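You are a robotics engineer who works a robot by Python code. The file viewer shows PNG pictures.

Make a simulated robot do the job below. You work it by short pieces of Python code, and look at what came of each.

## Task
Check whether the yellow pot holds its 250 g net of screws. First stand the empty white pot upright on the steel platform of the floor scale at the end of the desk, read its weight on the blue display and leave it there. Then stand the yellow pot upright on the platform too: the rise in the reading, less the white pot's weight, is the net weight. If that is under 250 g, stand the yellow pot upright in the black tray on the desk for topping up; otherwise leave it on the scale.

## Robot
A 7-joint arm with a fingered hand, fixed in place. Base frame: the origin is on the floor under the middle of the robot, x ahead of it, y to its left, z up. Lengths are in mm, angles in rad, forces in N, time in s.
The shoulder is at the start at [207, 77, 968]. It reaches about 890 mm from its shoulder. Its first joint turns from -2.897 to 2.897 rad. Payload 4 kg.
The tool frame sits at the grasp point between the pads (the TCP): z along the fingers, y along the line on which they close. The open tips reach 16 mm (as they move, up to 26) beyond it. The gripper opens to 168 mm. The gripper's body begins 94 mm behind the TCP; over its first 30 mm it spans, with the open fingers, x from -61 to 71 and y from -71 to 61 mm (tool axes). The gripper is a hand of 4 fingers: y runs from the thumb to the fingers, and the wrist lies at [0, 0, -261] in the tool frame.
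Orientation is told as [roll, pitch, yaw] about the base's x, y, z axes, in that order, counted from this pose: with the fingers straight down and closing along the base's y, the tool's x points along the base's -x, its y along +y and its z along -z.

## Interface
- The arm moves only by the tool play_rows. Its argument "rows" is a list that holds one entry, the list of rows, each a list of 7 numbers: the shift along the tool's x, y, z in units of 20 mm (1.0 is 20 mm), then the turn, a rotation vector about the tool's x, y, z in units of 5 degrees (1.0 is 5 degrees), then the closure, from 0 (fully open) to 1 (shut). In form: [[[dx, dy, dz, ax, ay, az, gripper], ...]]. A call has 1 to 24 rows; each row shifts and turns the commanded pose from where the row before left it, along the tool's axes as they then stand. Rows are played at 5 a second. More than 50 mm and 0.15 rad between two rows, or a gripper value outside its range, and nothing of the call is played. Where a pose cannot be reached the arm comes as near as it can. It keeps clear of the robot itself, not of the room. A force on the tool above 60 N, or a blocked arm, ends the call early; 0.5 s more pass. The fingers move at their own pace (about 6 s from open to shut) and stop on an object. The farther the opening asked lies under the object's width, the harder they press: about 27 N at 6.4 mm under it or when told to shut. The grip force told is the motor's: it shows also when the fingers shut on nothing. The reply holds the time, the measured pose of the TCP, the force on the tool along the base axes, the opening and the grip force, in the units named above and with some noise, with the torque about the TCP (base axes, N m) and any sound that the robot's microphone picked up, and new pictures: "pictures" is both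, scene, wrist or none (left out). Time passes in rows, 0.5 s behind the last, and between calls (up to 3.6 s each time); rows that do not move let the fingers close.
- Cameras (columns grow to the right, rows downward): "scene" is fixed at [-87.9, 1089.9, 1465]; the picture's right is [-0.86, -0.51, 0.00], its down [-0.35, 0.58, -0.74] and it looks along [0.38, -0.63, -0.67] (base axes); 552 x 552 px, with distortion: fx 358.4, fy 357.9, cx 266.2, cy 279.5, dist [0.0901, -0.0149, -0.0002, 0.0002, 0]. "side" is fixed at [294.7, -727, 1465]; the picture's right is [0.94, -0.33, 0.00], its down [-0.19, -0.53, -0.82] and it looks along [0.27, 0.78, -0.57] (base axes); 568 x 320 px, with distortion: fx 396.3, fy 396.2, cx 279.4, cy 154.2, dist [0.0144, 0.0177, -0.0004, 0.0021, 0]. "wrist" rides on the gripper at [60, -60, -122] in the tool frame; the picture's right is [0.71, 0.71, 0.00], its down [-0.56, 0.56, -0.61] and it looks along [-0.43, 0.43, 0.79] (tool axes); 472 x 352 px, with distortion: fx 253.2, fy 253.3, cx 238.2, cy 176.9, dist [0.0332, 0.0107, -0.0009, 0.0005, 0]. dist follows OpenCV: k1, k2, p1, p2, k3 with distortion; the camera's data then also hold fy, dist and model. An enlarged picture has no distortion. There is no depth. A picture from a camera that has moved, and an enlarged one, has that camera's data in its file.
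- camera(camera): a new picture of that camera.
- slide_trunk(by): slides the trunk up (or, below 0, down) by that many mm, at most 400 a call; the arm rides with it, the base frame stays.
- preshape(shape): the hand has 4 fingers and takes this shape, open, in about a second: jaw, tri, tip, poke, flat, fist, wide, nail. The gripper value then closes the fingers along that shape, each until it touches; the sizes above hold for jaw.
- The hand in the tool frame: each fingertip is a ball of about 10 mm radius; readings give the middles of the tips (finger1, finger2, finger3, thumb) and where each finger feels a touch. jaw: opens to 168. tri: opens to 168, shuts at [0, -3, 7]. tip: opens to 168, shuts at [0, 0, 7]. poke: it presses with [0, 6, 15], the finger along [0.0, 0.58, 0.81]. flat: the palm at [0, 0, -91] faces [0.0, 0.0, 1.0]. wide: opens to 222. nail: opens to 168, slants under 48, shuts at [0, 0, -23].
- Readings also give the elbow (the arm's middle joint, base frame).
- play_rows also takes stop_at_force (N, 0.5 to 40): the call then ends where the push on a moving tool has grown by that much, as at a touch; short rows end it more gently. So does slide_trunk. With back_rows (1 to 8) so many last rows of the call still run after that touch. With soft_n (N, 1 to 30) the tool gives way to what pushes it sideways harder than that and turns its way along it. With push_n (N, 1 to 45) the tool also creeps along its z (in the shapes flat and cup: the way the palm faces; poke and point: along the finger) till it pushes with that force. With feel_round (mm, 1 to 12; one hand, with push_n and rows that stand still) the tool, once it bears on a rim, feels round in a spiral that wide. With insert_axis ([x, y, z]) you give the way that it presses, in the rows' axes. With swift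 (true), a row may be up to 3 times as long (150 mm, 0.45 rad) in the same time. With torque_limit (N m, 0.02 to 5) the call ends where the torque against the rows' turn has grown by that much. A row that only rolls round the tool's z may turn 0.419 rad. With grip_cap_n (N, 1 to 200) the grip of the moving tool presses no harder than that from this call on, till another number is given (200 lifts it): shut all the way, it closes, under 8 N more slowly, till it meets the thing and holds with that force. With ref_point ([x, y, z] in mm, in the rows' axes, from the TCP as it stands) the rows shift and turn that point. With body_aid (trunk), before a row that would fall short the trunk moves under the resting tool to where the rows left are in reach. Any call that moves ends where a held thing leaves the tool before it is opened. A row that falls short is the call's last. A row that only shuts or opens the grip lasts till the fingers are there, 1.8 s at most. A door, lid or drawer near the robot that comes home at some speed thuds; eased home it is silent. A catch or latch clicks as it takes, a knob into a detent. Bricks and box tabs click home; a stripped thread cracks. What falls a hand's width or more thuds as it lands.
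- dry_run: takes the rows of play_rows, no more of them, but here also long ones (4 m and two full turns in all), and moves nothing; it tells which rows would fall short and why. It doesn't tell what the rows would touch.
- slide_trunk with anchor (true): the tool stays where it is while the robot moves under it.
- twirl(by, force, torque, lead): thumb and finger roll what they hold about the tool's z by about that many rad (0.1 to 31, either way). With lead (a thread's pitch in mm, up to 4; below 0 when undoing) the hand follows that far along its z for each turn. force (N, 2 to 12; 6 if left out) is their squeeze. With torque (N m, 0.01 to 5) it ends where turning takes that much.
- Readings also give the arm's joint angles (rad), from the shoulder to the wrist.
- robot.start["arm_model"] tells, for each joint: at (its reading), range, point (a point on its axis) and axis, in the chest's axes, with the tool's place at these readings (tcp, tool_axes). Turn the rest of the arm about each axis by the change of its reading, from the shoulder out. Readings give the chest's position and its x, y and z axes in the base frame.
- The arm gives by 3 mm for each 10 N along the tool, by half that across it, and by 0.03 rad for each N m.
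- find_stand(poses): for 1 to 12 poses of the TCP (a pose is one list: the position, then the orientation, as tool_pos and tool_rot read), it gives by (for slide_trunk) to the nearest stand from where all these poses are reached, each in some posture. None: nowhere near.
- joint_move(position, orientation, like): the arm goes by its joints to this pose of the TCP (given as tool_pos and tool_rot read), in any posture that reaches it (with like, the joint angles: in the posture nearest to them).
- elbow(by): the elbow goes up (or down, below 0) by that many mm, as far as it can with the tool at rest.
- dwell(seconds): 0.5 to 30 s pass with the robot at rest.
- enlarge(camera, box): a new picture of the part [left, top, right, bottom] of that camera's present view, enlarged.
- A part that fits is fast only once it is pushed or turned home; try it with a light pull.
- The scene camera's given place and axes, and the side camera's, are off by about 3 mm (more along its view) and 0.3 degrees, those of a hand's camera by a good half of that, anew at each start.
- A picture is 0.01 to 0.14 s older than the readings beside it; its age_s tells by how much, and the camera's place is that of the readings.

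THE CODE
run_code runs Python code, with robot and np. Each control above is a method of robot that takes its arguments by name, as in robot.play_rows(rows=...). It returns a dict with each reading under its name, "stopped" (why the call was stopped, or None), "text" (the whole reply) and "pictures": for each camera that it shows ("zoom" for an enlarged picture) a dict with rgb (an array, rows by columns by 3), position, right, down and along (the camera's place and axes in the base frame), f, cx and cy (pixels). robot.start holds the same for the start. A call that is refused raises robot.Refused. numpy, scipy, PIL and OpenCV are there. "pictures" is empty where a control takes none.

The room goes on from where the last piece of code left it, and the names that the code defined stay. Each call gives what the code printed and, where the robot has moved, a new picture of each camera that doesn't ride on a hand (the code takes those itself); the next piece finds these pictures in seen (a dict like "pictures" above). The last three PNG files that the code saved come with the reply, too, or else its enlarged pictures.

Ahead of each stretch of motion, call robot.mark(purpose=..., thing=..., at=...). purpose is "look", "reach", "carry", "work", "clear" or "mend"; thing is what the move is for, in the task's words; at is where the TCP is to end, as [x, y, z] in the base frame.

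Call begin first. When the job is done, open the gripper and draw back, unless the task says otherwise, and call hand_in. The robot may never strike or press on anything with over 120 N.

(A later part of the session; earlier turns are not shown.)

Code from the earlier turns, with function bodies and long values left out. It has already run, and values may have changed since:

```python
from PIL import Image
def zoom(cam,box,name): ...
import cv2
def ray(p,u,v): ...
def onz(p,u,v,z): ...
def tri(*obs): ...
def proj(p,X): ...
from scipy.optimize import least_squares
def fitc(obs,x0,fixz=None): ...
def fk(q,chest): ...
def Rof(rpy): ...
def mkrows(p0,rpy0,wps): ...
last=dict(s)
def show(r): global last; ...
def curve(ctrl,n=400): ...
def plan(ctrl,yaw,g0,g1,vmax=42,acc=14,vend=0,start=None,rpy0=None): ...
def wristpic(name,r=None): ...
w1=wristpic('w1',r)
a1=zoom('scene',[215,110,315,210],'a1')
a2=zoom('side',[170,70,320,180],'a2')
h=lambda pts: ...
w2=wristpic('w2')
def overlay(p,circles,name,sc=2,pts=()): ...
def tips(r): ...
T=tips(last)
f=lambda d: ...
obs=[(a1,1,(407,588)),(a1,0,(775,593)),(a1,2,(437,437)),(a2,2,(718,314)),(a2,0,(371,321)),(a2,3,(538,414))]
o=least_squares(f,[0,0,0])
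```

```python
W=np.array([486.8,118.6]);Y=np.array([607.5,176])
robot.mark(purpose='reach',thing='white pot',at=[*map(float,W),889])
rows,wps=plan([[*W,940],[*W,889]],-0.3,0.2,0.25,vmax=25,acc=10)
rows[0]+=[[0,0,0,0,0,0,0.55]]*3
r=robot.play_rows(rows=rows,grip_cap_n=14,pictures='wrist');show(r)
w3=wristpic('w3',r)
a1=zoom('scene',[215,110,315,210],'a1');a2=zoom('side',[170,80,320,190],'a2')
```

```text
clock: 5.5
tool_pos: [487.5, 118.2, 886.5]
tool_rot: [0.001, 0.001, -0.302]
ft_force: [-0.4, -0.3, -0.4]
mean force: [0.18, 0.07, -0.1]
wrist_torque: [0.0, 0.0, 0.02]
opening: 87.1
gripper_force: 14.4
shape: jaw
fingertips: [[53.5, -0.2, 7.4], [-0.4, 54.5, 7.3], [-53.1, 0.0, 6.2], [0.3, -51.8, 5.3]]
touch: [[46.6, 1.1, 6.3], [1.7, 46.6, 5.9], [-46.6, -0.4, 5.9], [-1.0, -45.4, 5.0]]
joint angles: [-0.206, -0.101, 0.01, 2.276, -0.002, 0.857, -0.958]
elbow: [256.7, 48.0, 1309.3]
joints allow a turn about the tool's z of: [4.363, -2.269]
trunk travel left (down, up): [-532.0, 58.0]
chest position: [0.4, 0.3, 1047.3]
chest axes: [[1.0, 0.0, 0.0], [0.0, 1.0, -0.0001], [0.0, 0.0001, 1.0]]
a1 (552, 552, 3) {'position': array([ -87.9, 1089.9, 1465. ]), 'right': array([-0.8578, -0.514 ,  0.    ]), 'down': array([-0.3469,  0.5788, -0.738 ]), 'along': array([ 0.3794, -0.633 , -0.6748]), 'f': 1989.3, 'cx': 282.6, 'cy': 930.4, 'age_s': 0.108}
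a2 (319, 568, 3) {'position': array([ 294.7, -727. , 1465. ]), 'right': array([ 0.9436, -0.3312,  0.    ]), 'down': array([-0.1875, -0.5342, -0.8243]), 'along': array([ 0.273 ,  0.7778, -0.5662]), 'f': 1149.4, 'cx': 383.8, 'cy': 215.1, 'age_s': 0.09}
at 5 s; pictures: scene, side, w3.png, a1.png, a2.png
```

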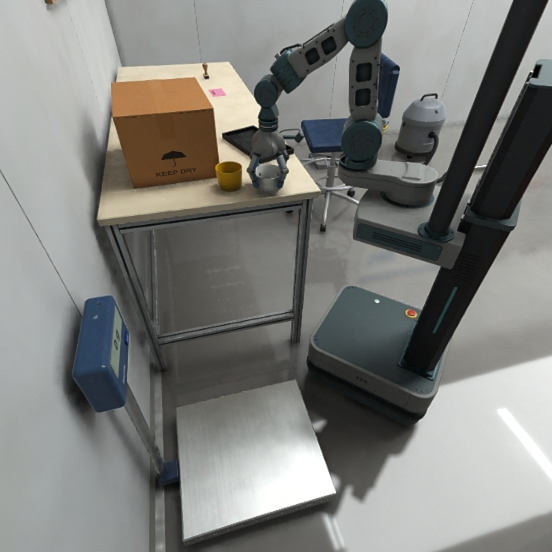

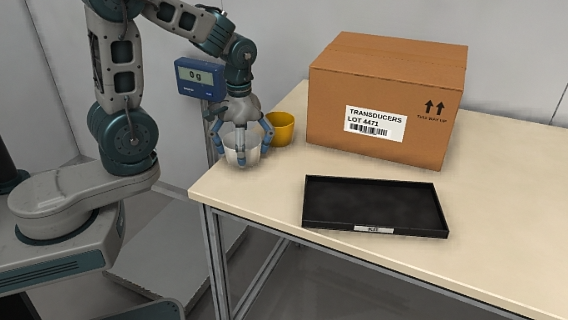

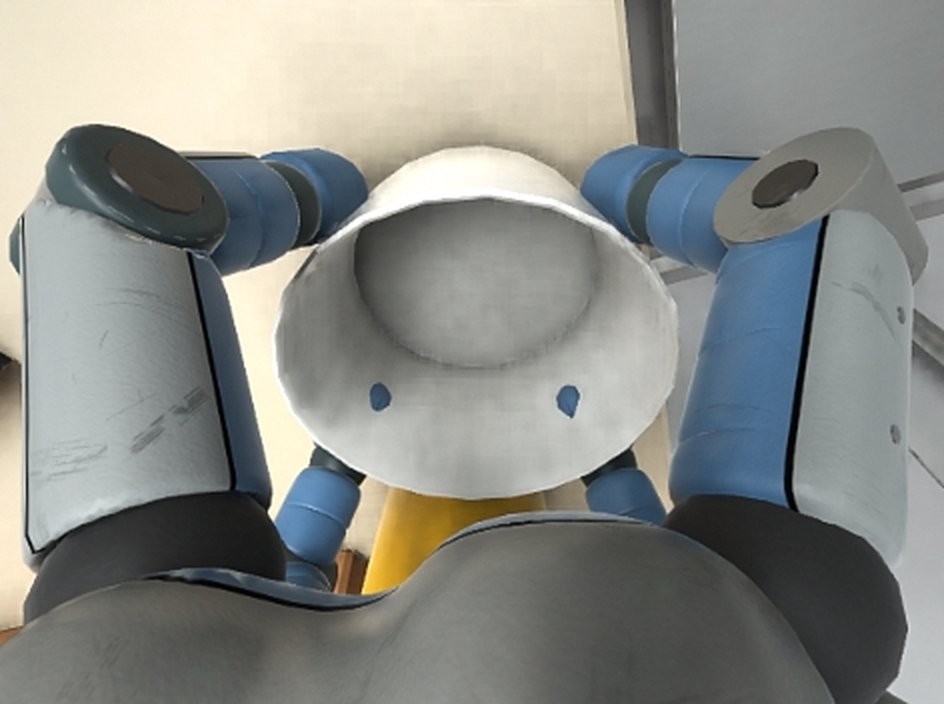

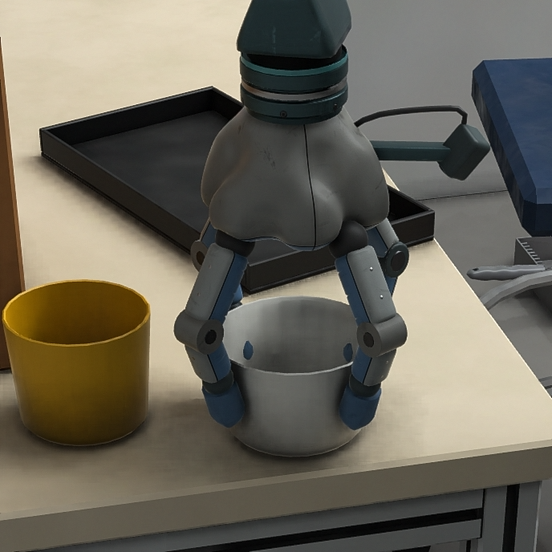

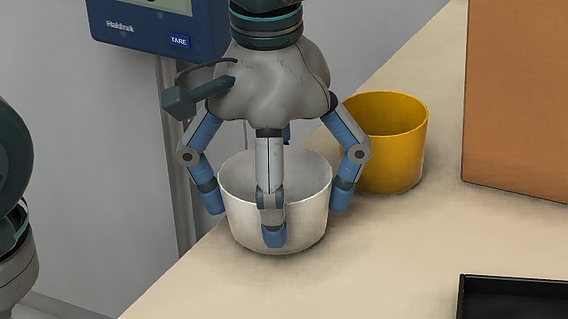

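```python
WP=np.array([180.,590.]);YP=np.array([305.,495.])
rows,wps=plan([[*W,960],[*WP,930],[*WP,555]],0.49,0.55,0.55,vmax=44,acc=12)
print(len(rows[0]),np.round([w[0] for w in wps]))
d=robot.dry_run(rows=rows)['text'];print(d)
if d.startswith('every'):
    robot.mark(purpose='carry',thing='white pot',at=[180,590,114])
    r=robot.play_rows(rows=rows,pictures='wrist');show(r)
    w4=wristpic('w4',r)
    print(fk(r['joint angles'],np.array(r['chest position']))[0].round(0))
```

```text
23 [[486. 120. 898.]
 [478. 132. 917.]
 [461. 159. 932.]
 [438. 194. 941.]
 [414. 230. 946.]
 [390. 267. 947.]
 [367. 303. 947.]
 [343. 340. 946.]
 [319. 376. 943.]
 [296. 412. 935.]
 [273. 446. 921.]
 [253. 479. 900.]
 [234. 507. 873.]
 [219. 531. 840.]
 [206. 550. 803.]
 [197. 564. 763.]
 [190. 575. 722.]
 [185. 582. 679.]
 [182. 587. 638.]
 [181. 589. 605.]
 [180. 590. 580.]
 [180. 590. 563.]
 [180. 590. 555.]]
every row is in reach
fingertips at the last pose, as now bent (base frame): [[133.0, 564.0, 548.0], [155.0, 637.0, 548.0], [227.0, 614.0, 549.0], [205.0, 543.0, 549.0]]
clock: 10.5
tool_pos: [182.8, 589.6, 554.5]
tool_rot: [-0.005, 0.003, 0.491]
ft_force: [0.2, -0.4, 0.1]
wrist_torque: [0.0, 0.01, 0.03]
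opening: 87.1
gripper_force: 13.4
shape: jaw
fingertips: [[53.5, -0.2, 7.4], [-0.4, 54.5, 7.3], [-53.1, 0.0, 6.2], [0.3, -51.8, 5.3]]
touch: [[46.9, 0.7, 6.1], [0.9, 46.7, 6.3], [-46.3, -1.5, 5.6], [-1.4, -45.8, 5.6]]
joint angles: [-1.157, -0.288, 1.454, 1.15, 0.0, 0.543, -0.616]
elbow: [158.6, 415.1, 1043.7]
joints allow a turn about the tool's z of: [3.84, -2.443]
trunk travel left (down, up): [-532.0, 58.0]
chest position: [0.3, 0.5, 1047.6]
chest axes: [[1.0, 0.0, 0.0], [0.0, 1.0, -0.0003], [0.0, 0.0003, 1.0]]
[[  60.    0.  888.]
 [ 127.  152.  968.]
 [ 127.  152. 1048.]
 [ 160.  415. 1043.]
 [ 178.  553.  879.]
 [ 182.  591.  815.]
 [ 182.  591.  745.]
 [ 182.  590.  554.]]
at 10 s; pictures: scene, side, w4.png
```

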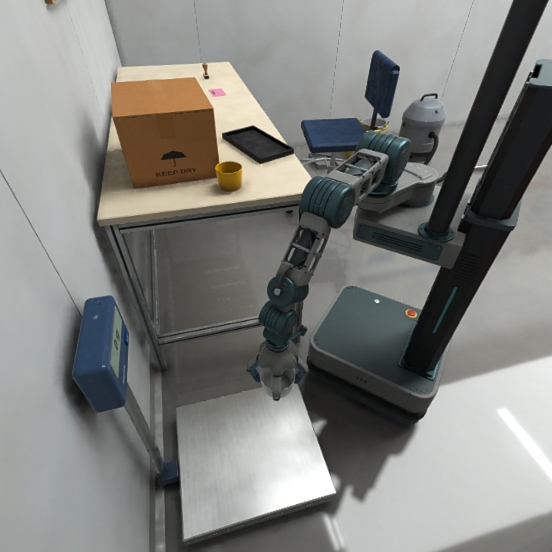

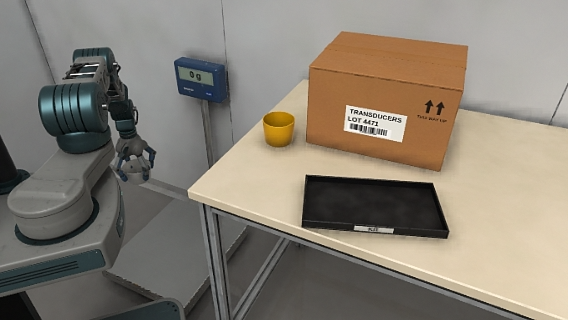

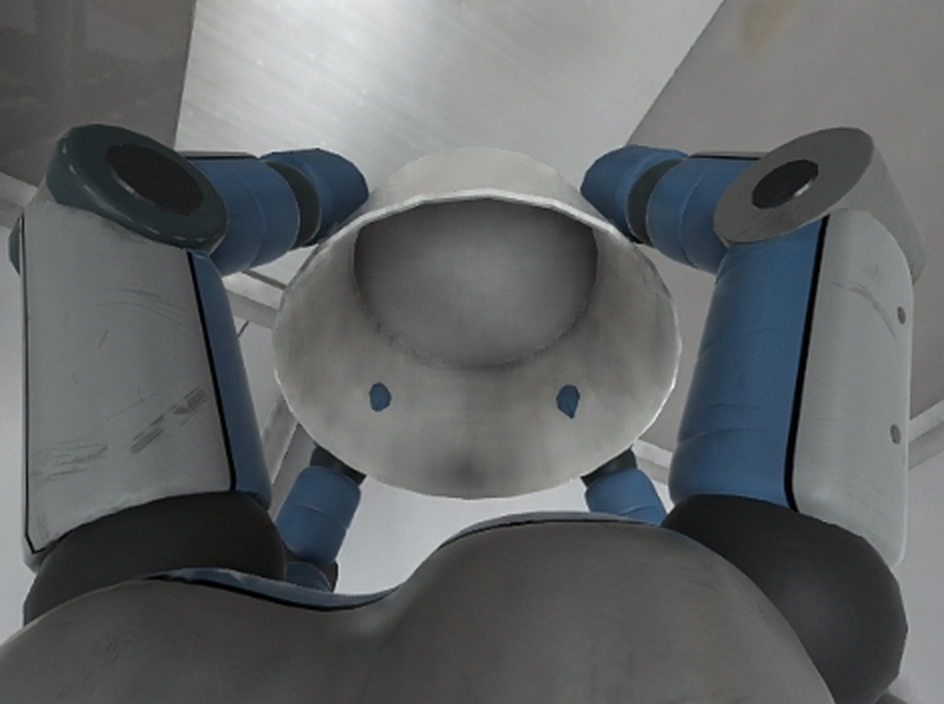

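```python
robot.mark(purpose='carry',thing='white pot',at=[180,590,112])
r=robot.slide_trunk(by=-400);show(r)
w5=wristpic('w5')
b1=zoom('scene',[190,360,340,510],'b1');b2=zoom('side',[90,170,260,300],'b2')
```

```text
clock: 15.6
tool_pos: [182.7, 589.1, 154.1]
tool_rot: [-0.003, 0.003, 0.489]
ft_force: [0.9, 0.7, -0.8]
wrist_torque: [-0.02, 0.0, 0.0]
opening: 87.1
gripper_force: 13.6
shape: jaw
fingertips: [[53.5, -0.2, 7.4], [-0.3, 52.6, 6.8], [-53.1, 0.0, 6.2], [0.3, -51.8, 5.3]]
touch: [[47.1, 0.8, 6.4], [0.3, 46.6, 6.4], [-47.0, -1.1, 6.3], [-1.1, -45.9, 5.5]]
joint angles: [-1.183, -0.25, 1.454, 1.161, 0.0, 0.534, -0.627]
elbow: [158.2, 416.2, 643.9]
trunk travel left (down, up): [-132.0, 458.0]
chest position: [0.4, 0.3, 649.1]
chest axes: [[1.0, 0.0, 0.0], [0.0, 1.0, -0.0003], [0.0, 0.0003, 1.0]]
b1 (552, 552, 3) {'position': array([ -87.9, 1089.9, 1465. ]), 'right': array([-0.8578, -0.514 ,  0.    ]), 'down': array([-0.3469,  0.5788, -0.738 ]), 'along': array([ 0.3794, -0.633 , -0.6748]), 'f': 1329.8, 'cx': 280.3, 'cy': -287.2, 'age_s': 0.099}
b2 (319, 568, 3) {'position': array([ 294.7, -727. , 1465. ]), 'right': array([ 0.9436, -0.3312,  0.    ]), 'down': array([-0.1875, -0.5342, -0.8243]), 'along': array([ 0.273 ,  0.7778, -0.5662]), 'f': 974.2, 'cx': 540.2, 'cy': -39.0, 'age_s': 0.081}
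at 16 s; pictures: scene, side, w5.png, b1.png, b2.png
```

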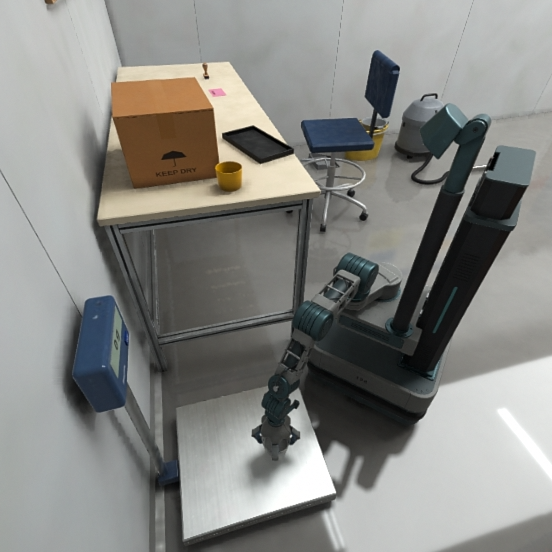

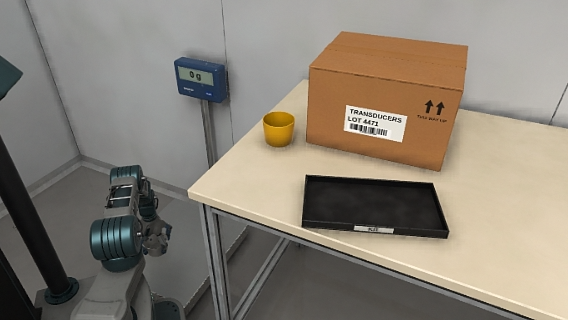

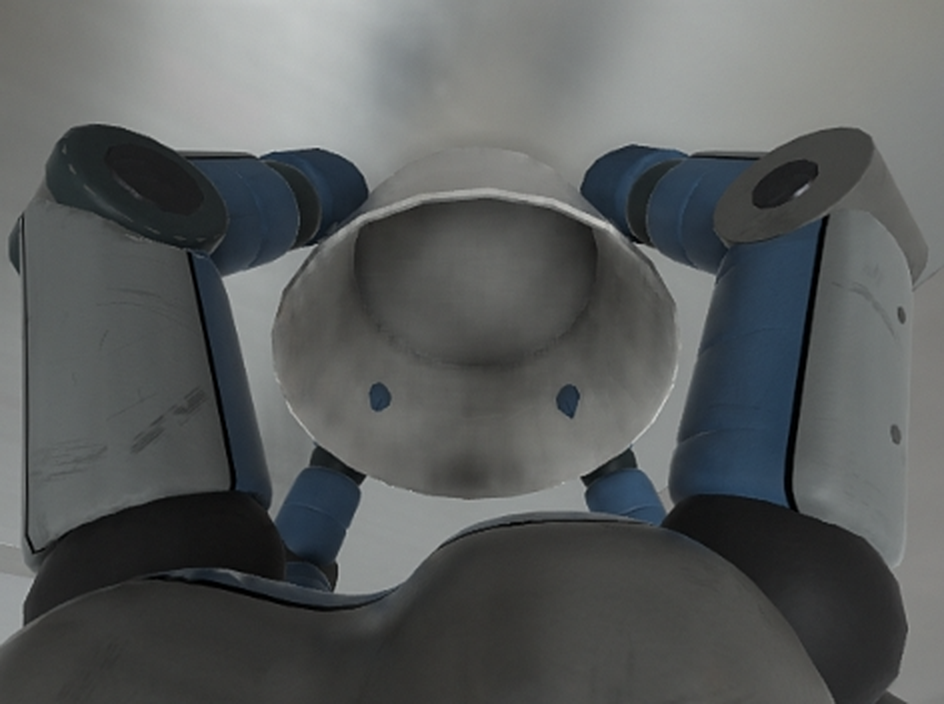

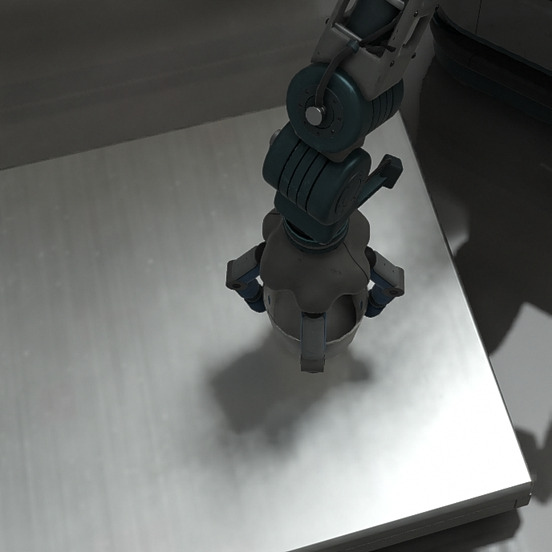

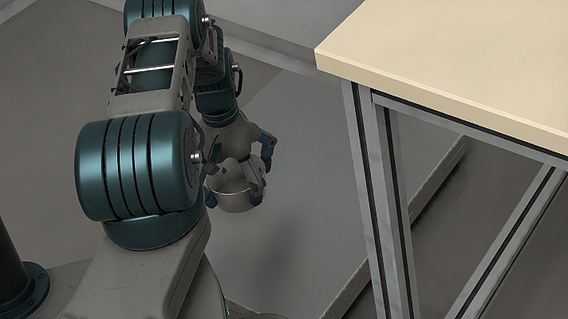

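```python
d0=zoom('side',[165,50,245,110],'d0')
rows=[[[0,0,0.25,0,0,0,0.55]]*5+[[0,0,0.125,0,0,0,0.55]]*16]
print(robot.dry_run(rows=rows)['text'])
robot.mark(purpose='carry',thing='white pot',at=[182,590,110])
r=robot.play_rows(rows=rows,stop_at_force=3);show(r)
w5=wristpic('w5')
d1=zoom('side',[165,50,245,110],'d1')
```

```text
d0 (319, 568, 3) {'position': array([ 294.7, -727. , 1465. ]), 'right': array([ 0.9436, -0.3312,  0.    ]), 'down': array([-0.1875, -0.5342, -0.8243]), 'along': array([ 0.273 ,  0.7778, -0.5662]), 'f': 2109.2, 'cx': 680.0, 'cy': 554.0, 'age_s': 0.081}
every row is in reach
fingertips at the last pose, as now bent (base frame): [[135.0, 563.0, 82.0], [157.0, 635.0, 82.0], [229.0, 614.0, 83.0], [207.0, 543.0, 83.0]]
clock: 18.5
tool_pos: [182.2, 589.9, 114.9]
tool_rot: [-0.003, 0.002, 0.489]
ft_force: [-0.4, 0.0, 0.9]
wrist_torque: [0.06, -0.01, -0.02]
opening: 87.2
gripper_force: 14.4
shape: jaw
fingertips: [[52.6, 0.5, 6.1], [-0.5, 53.1, 5.8], [-51.9, 0.2, 6.4], [0.3, -51.8, 5.3]]
touch: [[46.8, 1.0, 4.2], [0.5, 46.5, 4.4], [-45.8, -1.2, 4.9], [-0.9, -46.2, 4.8]]
joint angles: [-1.206, -0.222, 1.606, 0.991, 0.0, 0.548, -0.635]
elbow: [159.5, 412.6, 604.3]
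joints allow a turn about the tool's z of: [3.84, -2.443]
trunk travel left (down, up): [-133.0, 457.0]
chest position: [0.4, 0.2, 649.0]
chest axes: [[1.0, 0.0, 0.0], [0.0, 1.0, -0.0002], [0.0, 0.0002, 1.0]]
stopped in row 12: the force on the tool changed by as much as was asked; the commanded pose now lies on the row's line, as far along as the tool got
d1 (319, 568, 3) {'position': array([ 294.7, -727. , 1465. ]), 'right': array([ 0.9436, -0.3312,  0.    ]), 'down': array([-0.1875, -0.5342, -0.8243]), 'along': array([ 0.273 ,  0.7778, -0.5662]), 'f': 2109.2, 'cx': 680.0, 'cy': 554.0, 'age_s': 0.08}
at 19 s; pictures: scene, side, d0.png, w5.png, d1.png
```

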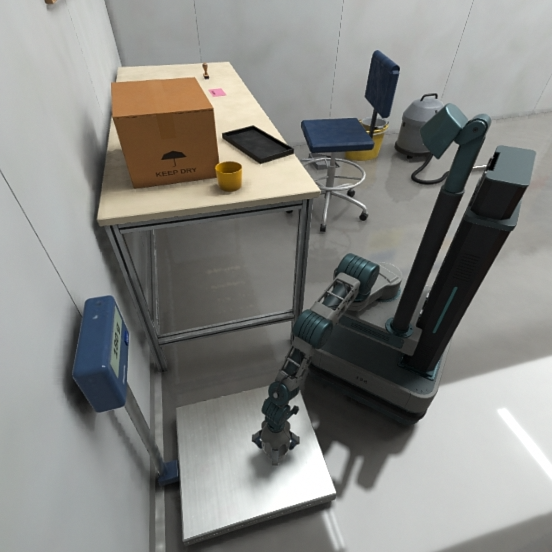

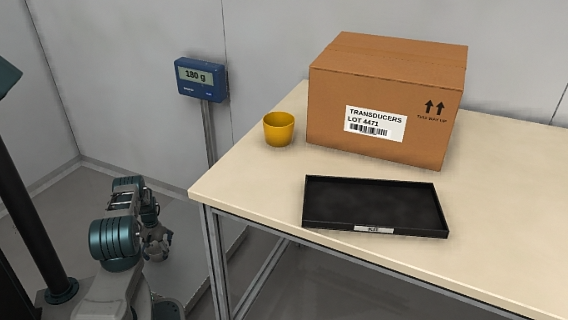

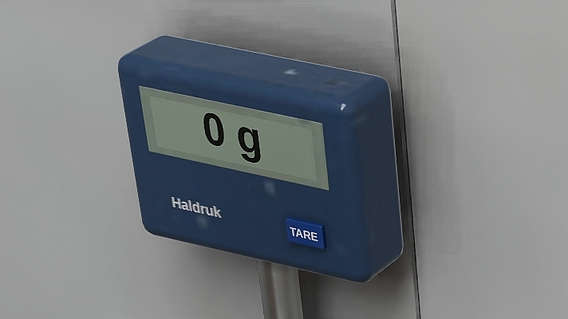

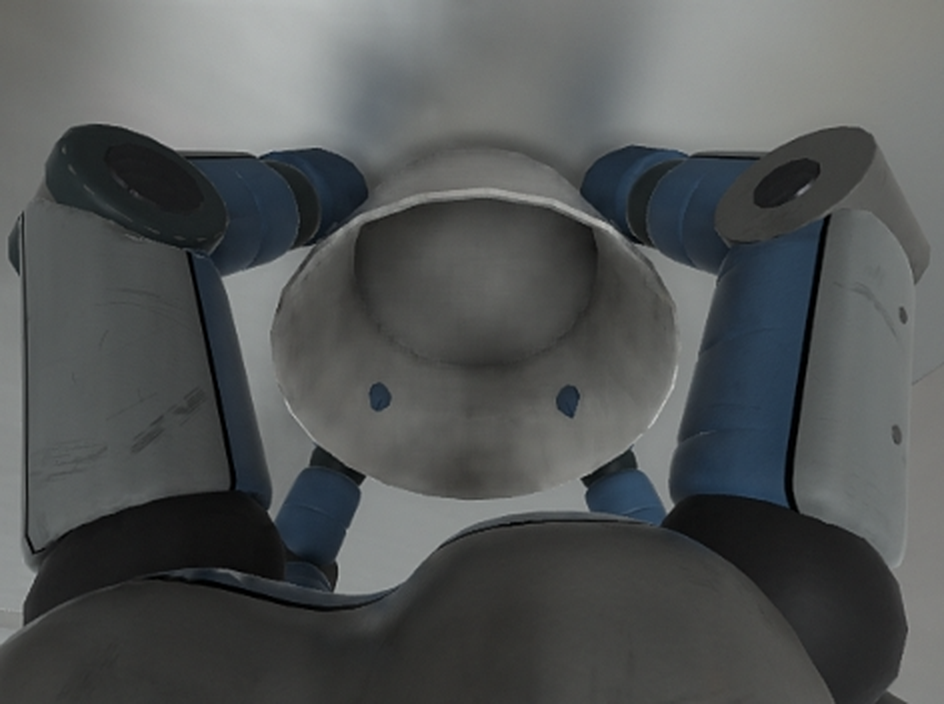

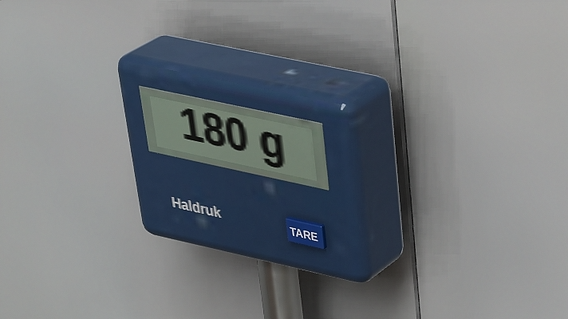

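```python
robot.mark(purpose='clear',thing='white pot',at=[182,590,175])
rows=[[[0,0,0,0,0,0,0.27]]+[[0,0,-d/20,0,0,0,0.27] for d in (6,14,20,14,6)]]
r=robot.play_rows(rows=rows,pictures='wrist');show(r)
w5=wristpic('w5',r)
d1=zoom('side',[165,50,245,110],'d1')
b2=zoom('side',[90,170,260,300],'b2')
```

```text
clock: 20.9
tool_pos: [184.1, 588.7, 175.9]
tool_rot: [-0.002, 0.001, 0.491]
ft_force: [0.2, 0.1, 0.0]
wrist_torque: [0.04, -0.01, 0.03]
opening: 122.1
gripper_force: 0.1
shape: jaw
fingertips: [[70.5, 0.5, 7.1], [-0.1, 70.4, 6.8], [-70.9, -0.1, 6.7], [-0.1, -70.9, 5.6]]
joint angles: [-1.162, -0.279, 1.37, 1.241, 0.0, 0.531, -0.62]
elbow: [160.2, 414.8, 666.9]
joints allow a turn about the tool's z of: [3.84, -2.443]
trunk travel left (down, up): [-133.0, 457.0]
chest position: [0.4, 0.3, 649.0]
chest axes: [[1.0, 0.0, 0.0], [0.0, 1.0, -0.0002], [0.0, 0.0002, 1.0]]
d1 (319, 568, 3) {'position': array([ 294.7, -727. , 1465. ]), 'right': array([ 0.9436, -0.3312,  0.    ]), 'down': array([-0.1875, -0.5342, -0.8243]), 'along': array([ 0.273 ,  0.7778, -0.5662]), 'f': 2109.2, 'cx': 680.0, 'cy': 554.0, 'age_s': 0.074}
b2 (319, 568, 3) {'position': array([ 294.7, -727. , 1465. ]), 'right': array([ 0.9436, -0.3312,  0.    ]), 'down': array([-0.1875, -0.5342, -0.8243]), 'along': array([ 0.273 ,  0.7778, -0.5662]), 'f': 974.2, 'cx': 540.2, 'cy': -39.0, 'age_s': 0.074}
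at 21 s; pictures: scene, side, w5.png, d1.png, b2.png
```

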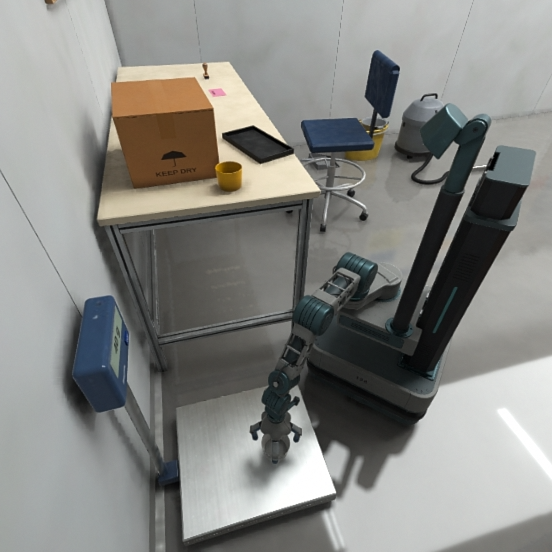

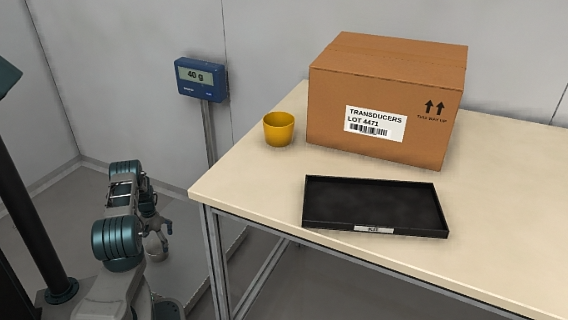

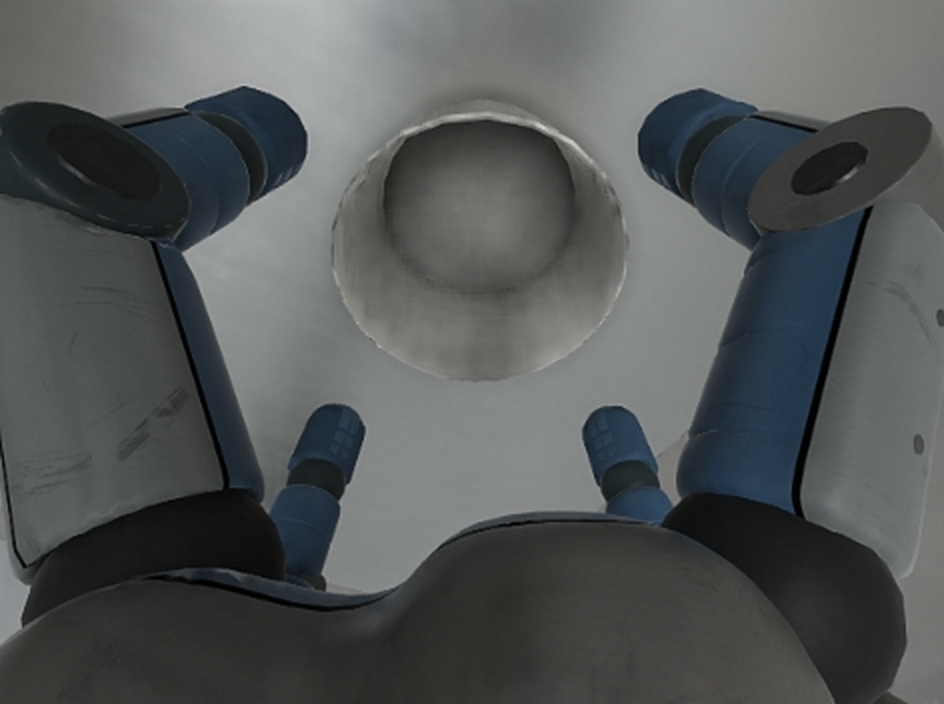

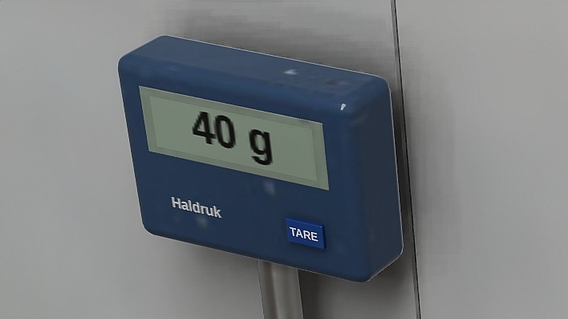

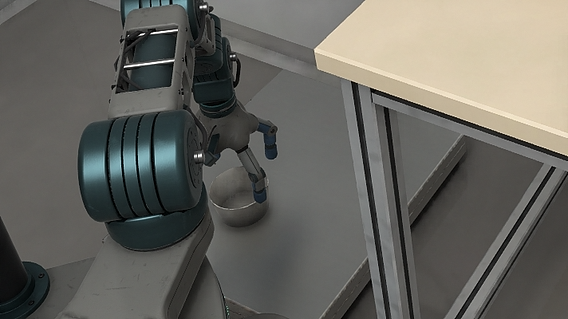

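```python
robot.mark(purpose='reach',thing='yellow pot',at=[607.5,176,893])
r=robot.slide_trunk(by=400);show(r)
d1=zoom('side',[165,50,245,110],'d1')
b1=zoom('scene',[190,360,340,510],'b1')
rows,wps=plan([[215,545,1000],[520,230,1000],[*Y,990],[*Y,960]],0.49,0.27,0.3,vmax=45,acc=14)
print(len(rows[0]),np.round([w[0] for w in wps]))
print(robot.dry_run(rows=rows)['text'])
```

```text
clock: 26.2
tool_pos: [183.3, 588.2, 575.2]
tool_rot: [-0.002, 0.001, 0.491]
ft_force: [0.4, 0.0, 0.0]
wrist_torque: [0.03, -0.02, -0.03]
opening: 122.1
gripper_force: 0.0
shape: jaw
fingertips: [[70.5, 0.5, 7.1], [-0.1, 70.4, 6.8], [-70.9, -0.1, 6.7], [-0.1, -70.9, 5.6]]
joint angles: [-1.176, -0.262, 1.377, 1.236, 0.0, 0.531, -0.625]
elbow: [160.2, 414.3, 1063.8]
trunk travel left (down, up): [-533.0, 57.0]
chest position: [-0.3, -0.0, 1049.3]
chest axes: [[1.0, 0.0, 0.0], [0.0, 1.0, -0.0004], [0.0, 0.0004, 1.0]]
d1 (319, 568, 3) {'position': array([ 294.7, -727. , 1465. ]), 'right': array([ 0.9436, -0.3312,  0.    ]), 'down': array([-0.1875, -0.5342, -0.8243]), 'along': array([ 0.273 ,  0.7778, -0.5662]), 'f': 2109.2, 'cx': 680.0, 'cy': 554.0, 'age_s': 0.074}
b1 (552, 552, 3) {'position': array([ -87.9, 1089.9, 1465. ]), 'right': array([-0.8578, -0.514 ,  0.    ]), 'down': array([-0.3469,  0.5788, -0.738 ]), 'along': array([ 0.3794, -0.633 , -0.6748]), 'f': 1329.8, 'cx': 280.3, 'cy': -287.2, 'age_s': 0.093}
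23 [[ 184.  587.  589.]
 [ 187.  584.  616.]
 [ 191.  578.  657.]
 [ 197.  571.  701.]
 [ 203.  563.  744.]
 [ 212.  553.  786.]
 [ 222.  542.  828.]
 [ 235.  528.  868.]
 [ 251.  510.  906.]
 [ 270.  490.  940.]
 [ 293.  465.  968.]
 [ 321.  436.  988.]
 [ 350.  405.  999.]
 [ 381.  373. 1000.]
 [ 412.  342. 1000.]
 [ 444.  310. 1000.]
 [ 475.  279.  999.]
 [ 508.  249.  998.]
 [ 541.  220.  997.]
 [ 573.  197.  994.]
 [ 596.  183.  984.]
 [ 606.  177.  970.]
 [ 608.  176.  960.]]
every row is in reach
fingertips at the last pose, as now bent (base frame): [[544.0, 143.0, 954.0], [574.0, 240.0, 954.0], [670.0, 210.0, 954.0], [641.0, 114.0, 955.0]]
at 26 s; pictures: scene, side, d1.png, b1.png
```

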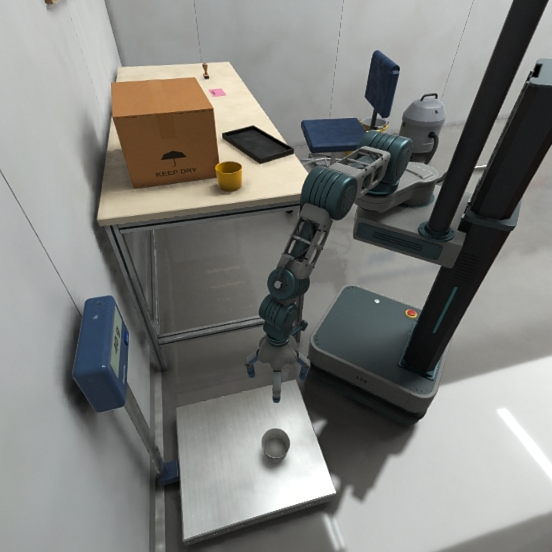

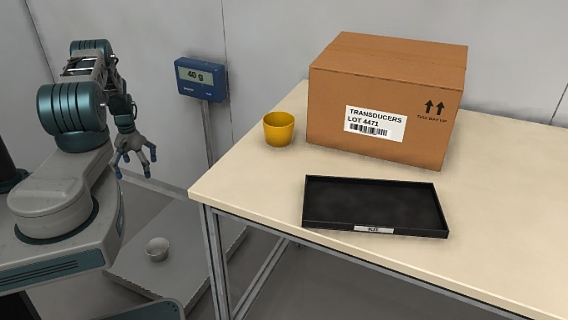

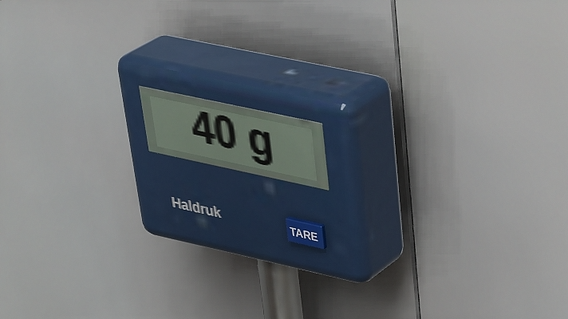

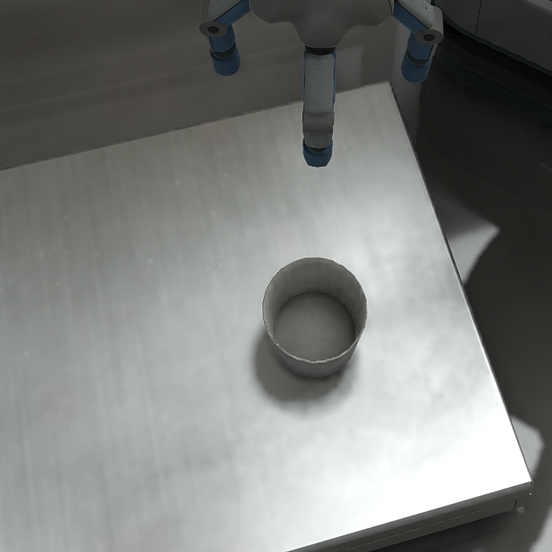

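```python
rows,wps=plan([[215,545,975],[520,230,985],[*Y,982],[*Y,955]],0.49,0.27,0.3,vmax=45,acc=12)
print(len(rows[0]))
robot.mark(purpose='reach',thing='yellow pot',at=[607.5,176,895])
r=robot.play_rows(rows=rows,pictures='wrist');show(r)
w6=r['pictures']['wrist'];overlay(w6,[(*Y,920,44.4)],'w6')
a1=zoom('scene',[175,90,285,200],'a1');a2=zoom('side',[200,45,370,165],'a2')
```

```text
23
clock: 31.2
tool_pos: [607.8, 176.3, 957.8]
tool_rot: [-0.001, 0.002, 0.491]
ft_force: [-0.9, -0.2, 0.4]
wrist_torque: [0.0, 0.0, -0.01]
opening: 117.0
gripper_force: 0.1
shape: jaw
fingertips: [[69.1, -0.1, 7.2], [-0.5, 69.3, 5.2], [-69.1, 0.1, 7.6], [-0.3, -68.2, 5.6]]
joint angles: [-0.206, -0.15, 0.372, 1.541, 0.003, 1.23, -1.71]
elbow: [344.6, 80.8, 1281.8]
joints allow a turn about the tool's z of: [4.887, -1.396]
trunk travel left (down, up): [-533.0, 57.0]
chest position: [-0.3, -0.3, 1049.0]
chest axes: [[1.0, 0.0, -0.0001], [0.0, 1.0, -0.0001], [0.0001, 0.0001, 1.0]]
a1 (552, 552, 3) {'position': array([ -87.9, 1089.9, 1465. ]), 'right': array([-0.8578, -0.514 ,  0.    ]), 'down': array([-0.3469,  0.5788, -0.738 ]), 'along': array([ 0.3794, -0.633 , -0.6748]), 'f': 1815.0, 'cx': 457.2, 'cy': 945.0, 'age_s': 0.087}
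a2 (319, 568, 3) {'position': array([ 294.7, -727. , 1465. ]), 'right': array([ 0.9436, -0.3312,  0.    ]), 'down': array([-0.1875, -0.5342, -0.8243]), 'along': array([ 0.273 ,  0.7778, -0.5662]), 'f': 1054.5, 'cx': 269.4, 'cy': 290.2, 'age_s': 0.069}
at 31 s; pictures: scene, side, w6.png, a1.png, a2.png
```

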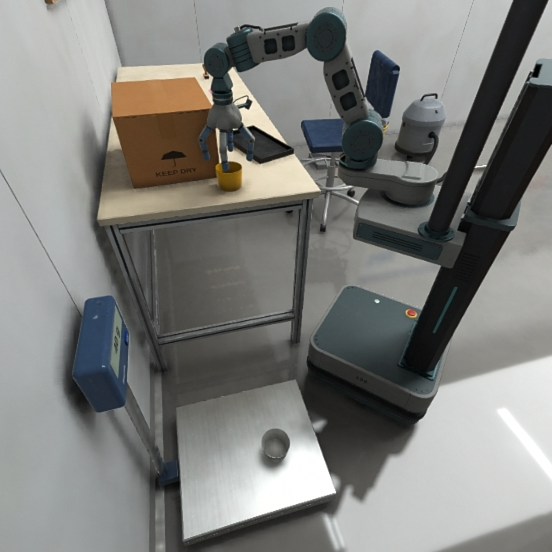

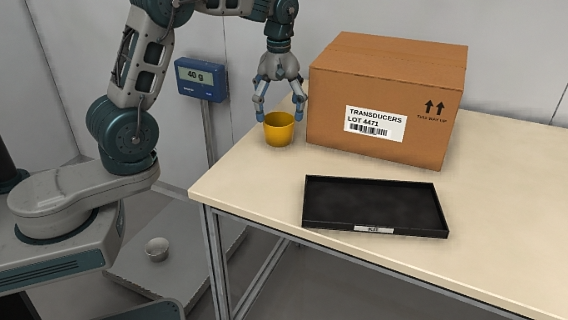

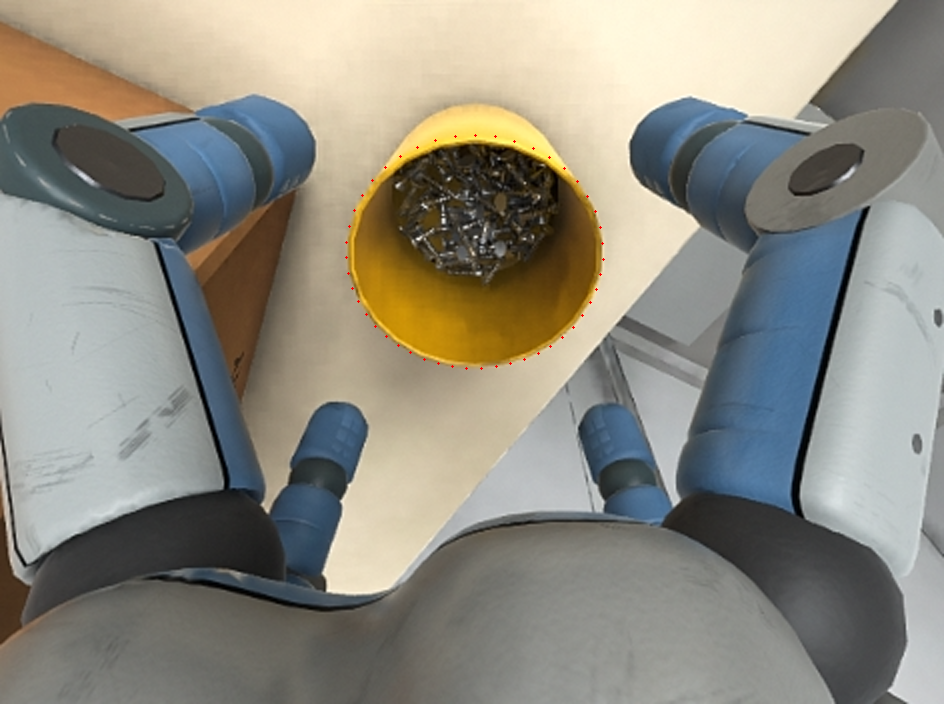

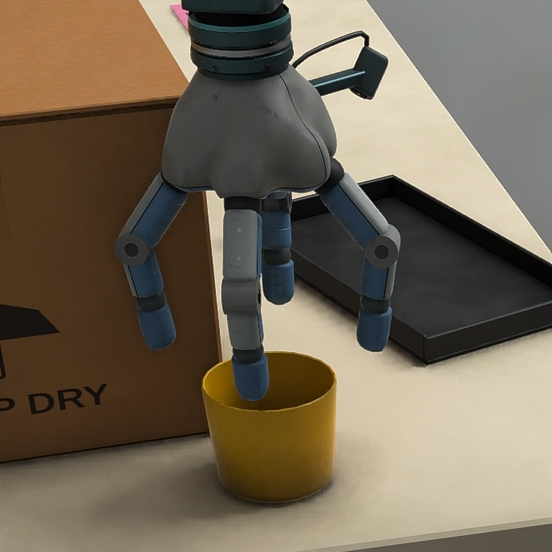

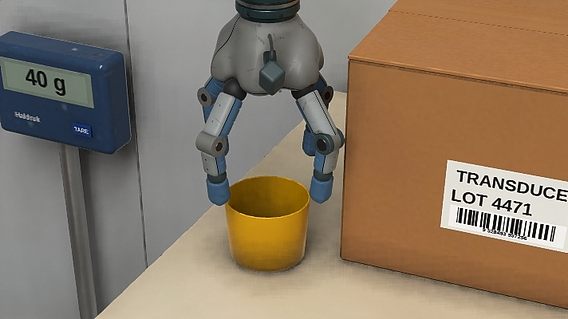

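```python
Y=np.array([607.8,177.])
robot.mark(purpose='reach',thing='yellow pot',at=[607.8,177,895])
rows,wps=plan([[*Y,935],[*Y,898]],0.49,0.3,0.34,vmax=22,acc=10)
rows[0]+=[[0,0,0,0,0,0,0.62]]*3
r=robot.play_rows(rows=rows,grip_cap_n=18,pictures='wrist');show(r)
w7=wristpic('w7',r)
a1=zoom('scene',[175,100,285,210],'a1');a2=zoom('side',[200,45,370,165],'a2')
```

```text
clock: 33.8
tool_pos: [606.9, 178.5, 895.3]
tool_rot: [-0.002, 0.002, 0.491]
ft_force: [0.8, -0.5, 0.0]
mean force: [-0.1, 0.38, 0.0]
wrist_torque: [0.05, 0.04, 0.01]
opening: 78.4
gripper_force: 18.3
shape: jaw
fingertips: [[49.2, -0.3, 7.0], [0.1, 48.6, 6.5], [-48.1, 0.2, 6.9], [0.5, -47.7, 6.0]]
touch: [[42.8, -1.1, 5.7], [0.5, 41.8, 6.7], [-41.9, 1.0, 5.3], [0.6, -40.9, 6.1]]
joint angles: [-0.199, -0.164, 0.447, 1.655, 0.003, 1.04, -1.702]
elbow: [360.5, 83.9, 1274.8]
joints allow a turn about the tool's z of: [4.887, -1.396]
trunk travel left (down, up): [-533.0, 57.0]
chest position: [-0.2, -0.3, 1049.0]
chest axes: [[1.0, 0.0, -0.0001], [0.0, 1.0, -0.0001], [0.0001, 0.0001, 1.0]]
a1 (552, 552, 3) {'position': array([ -87.9, 1089.9, 1465. ]), 'right': array([-0.8578, -0.514 ,  0.    ]), 'down': array([-0.3469,  0.5788, -0.738 ]), 'along': array([ 0.3794, -0.633 , -0.6748]), 'f': 1813.7, 'cx': 457.3, 'cy': 895.8, 'age_s': 0.064}
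a2 (319, 568, 3) {'position': array([ 294.7, -727. , 1465. ]), 'right': array([ 0.9436, -0.3312,  0.    ]), 'down': array([-0.1875, -0.5342, -0.8243]), 'along': array([ 0.273 ,  0.7778, -0.5662]), 'f': 1054.5, 'cx': 269.4, 'cy': 290.2, 'age_s': 0.112}
at 34 s; pictures: scene, side, w7.png, a1.png, a2.png
```

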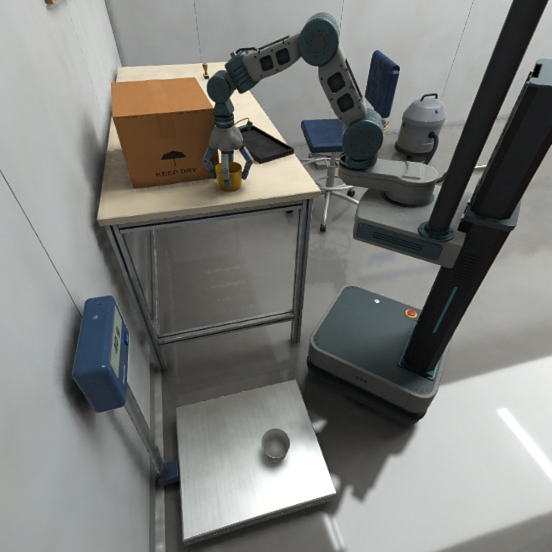

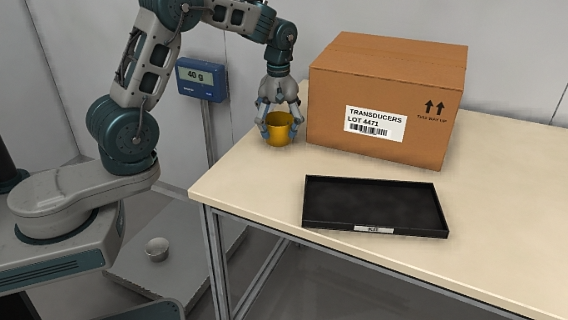

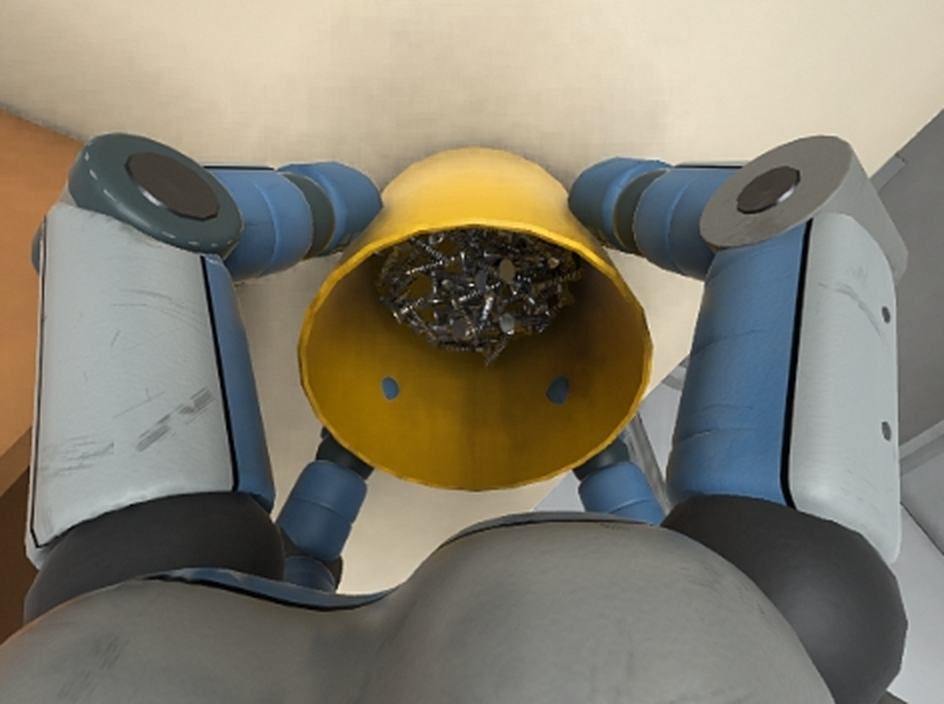

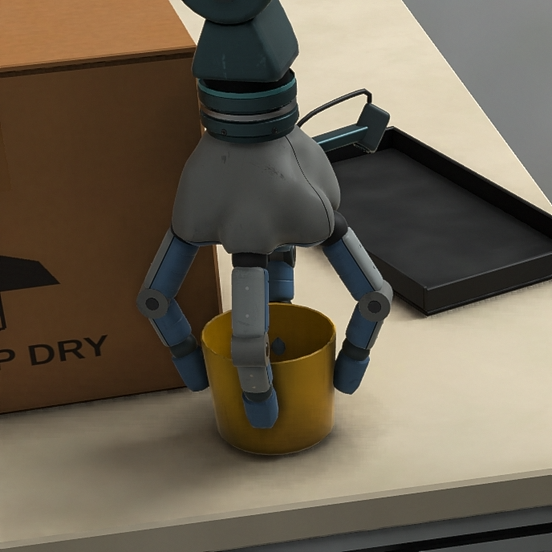

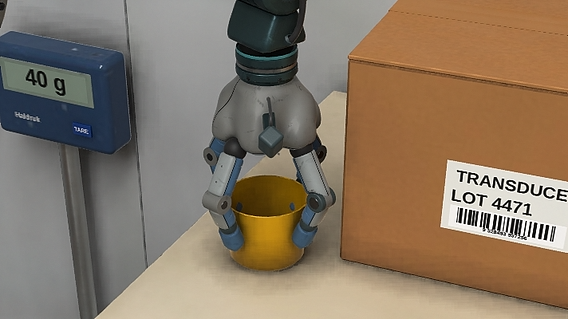

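```python
rows,wps=plan([[606,179,975],[*YP,945],[*YP,555]],0.49,0.62,0.62,vmax=40,acc=10)
print(len(rows[0]),np.round([w[0] for w in wps]))
d=robot.dry_run(rows=rows)['text'];print(d)
if d.startswith('every') and len(rows[0])<=24:
    robot.mark(purpose='carry',thing='yellow pot',at=[305,495,124])
    r=robot.play_rows(rows=rows,pictures='wrist');show(r)
    w8=wristpic('w8',r)
    print(fk(r['joint angles'],np.array(r['chest position']))[0].round(0))
```

```text
23 [[606. 179. 905.]
 [601. 185. 923.]
 [585. 201. 942.]
 [559. 228. 955.]
 [532. 257. 961.]
 [504. 286. 962.]
 [477. 314. 962.]
 [450. 343. 959.]
 [423. 371. 952.]
 [398. 398. 936.]
 [375. 421. 913.]
 [357. 440. 884.]
 [342. 456. 850.]
 [331. 468. 814.]
 [322. 477. 776.]
 [316. 484. 738.]
 [311. 488. 699.]
 [308. 492. 659.]
 [306. 494. 625.]
 [305. 495. 597.]
 [305. 495. 576.]
 [305. 495. 562.]
 [305. 495. 555.]]
every row is in reach
fingertips at the last pose, as now bent (base frame): [[263.0, 474.0, 550.0], [283.0, 540.0, 551.0], [348.0, 519.0, 551.0], [329.0, 454.0, 551.0]]
clock: 38.9
tool_pos: [305.6, 496.9, 558.1]
tool_rot: [0.003, -0.002, 0.488]
ft_force: [1.1, -0.3, -0.8]
wrist_torque: [0.01, 0.02, 0.01]
opening: 78.5
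gripper_force: 18.4
shape: jaw
fingertips: [[49.2, -0.3, 7.0], [0.1, 48.6, 6.5], [-48.1, 0.2, 6.9], [0.5, -47.7, 6.0]]
touch: [[43.3, -1.2, 6.0], [0.6, 42.0, 5.8], [-42.7, 1.3, 6.3], [0.5, -40.9, 6.2]]
joint angles: [-0.885, -0.319, 1.332, 1.468, -0.002, 0.337, -0.855]
elbow: [257.0, 372.8, 1076.0]
joints allow a turn about the tool's z of: [4.014, -2.269]
trunk travel left (down, up): [-533.0, 57.0]
chest position: [-0.2, -0.1, 1049.0]
chest axes: [[1.0, 0.0, -0.0001], [0.0, 1.0, -0.0003], [0.0001, 0.0003, 1.0]]
[[  60.   -0.  889.]
 [ 165.  128.  969.]
 [ 165.  128. 1049.]
 [ 259.  374. 1076.]
 [ 297.  472.  889.]
 [ 306.  495.  818.]
 [ 306.  496.  748.]
 [ 306.  497.  558.]]
at 39 s; pictures: scene, side, w8.png
```

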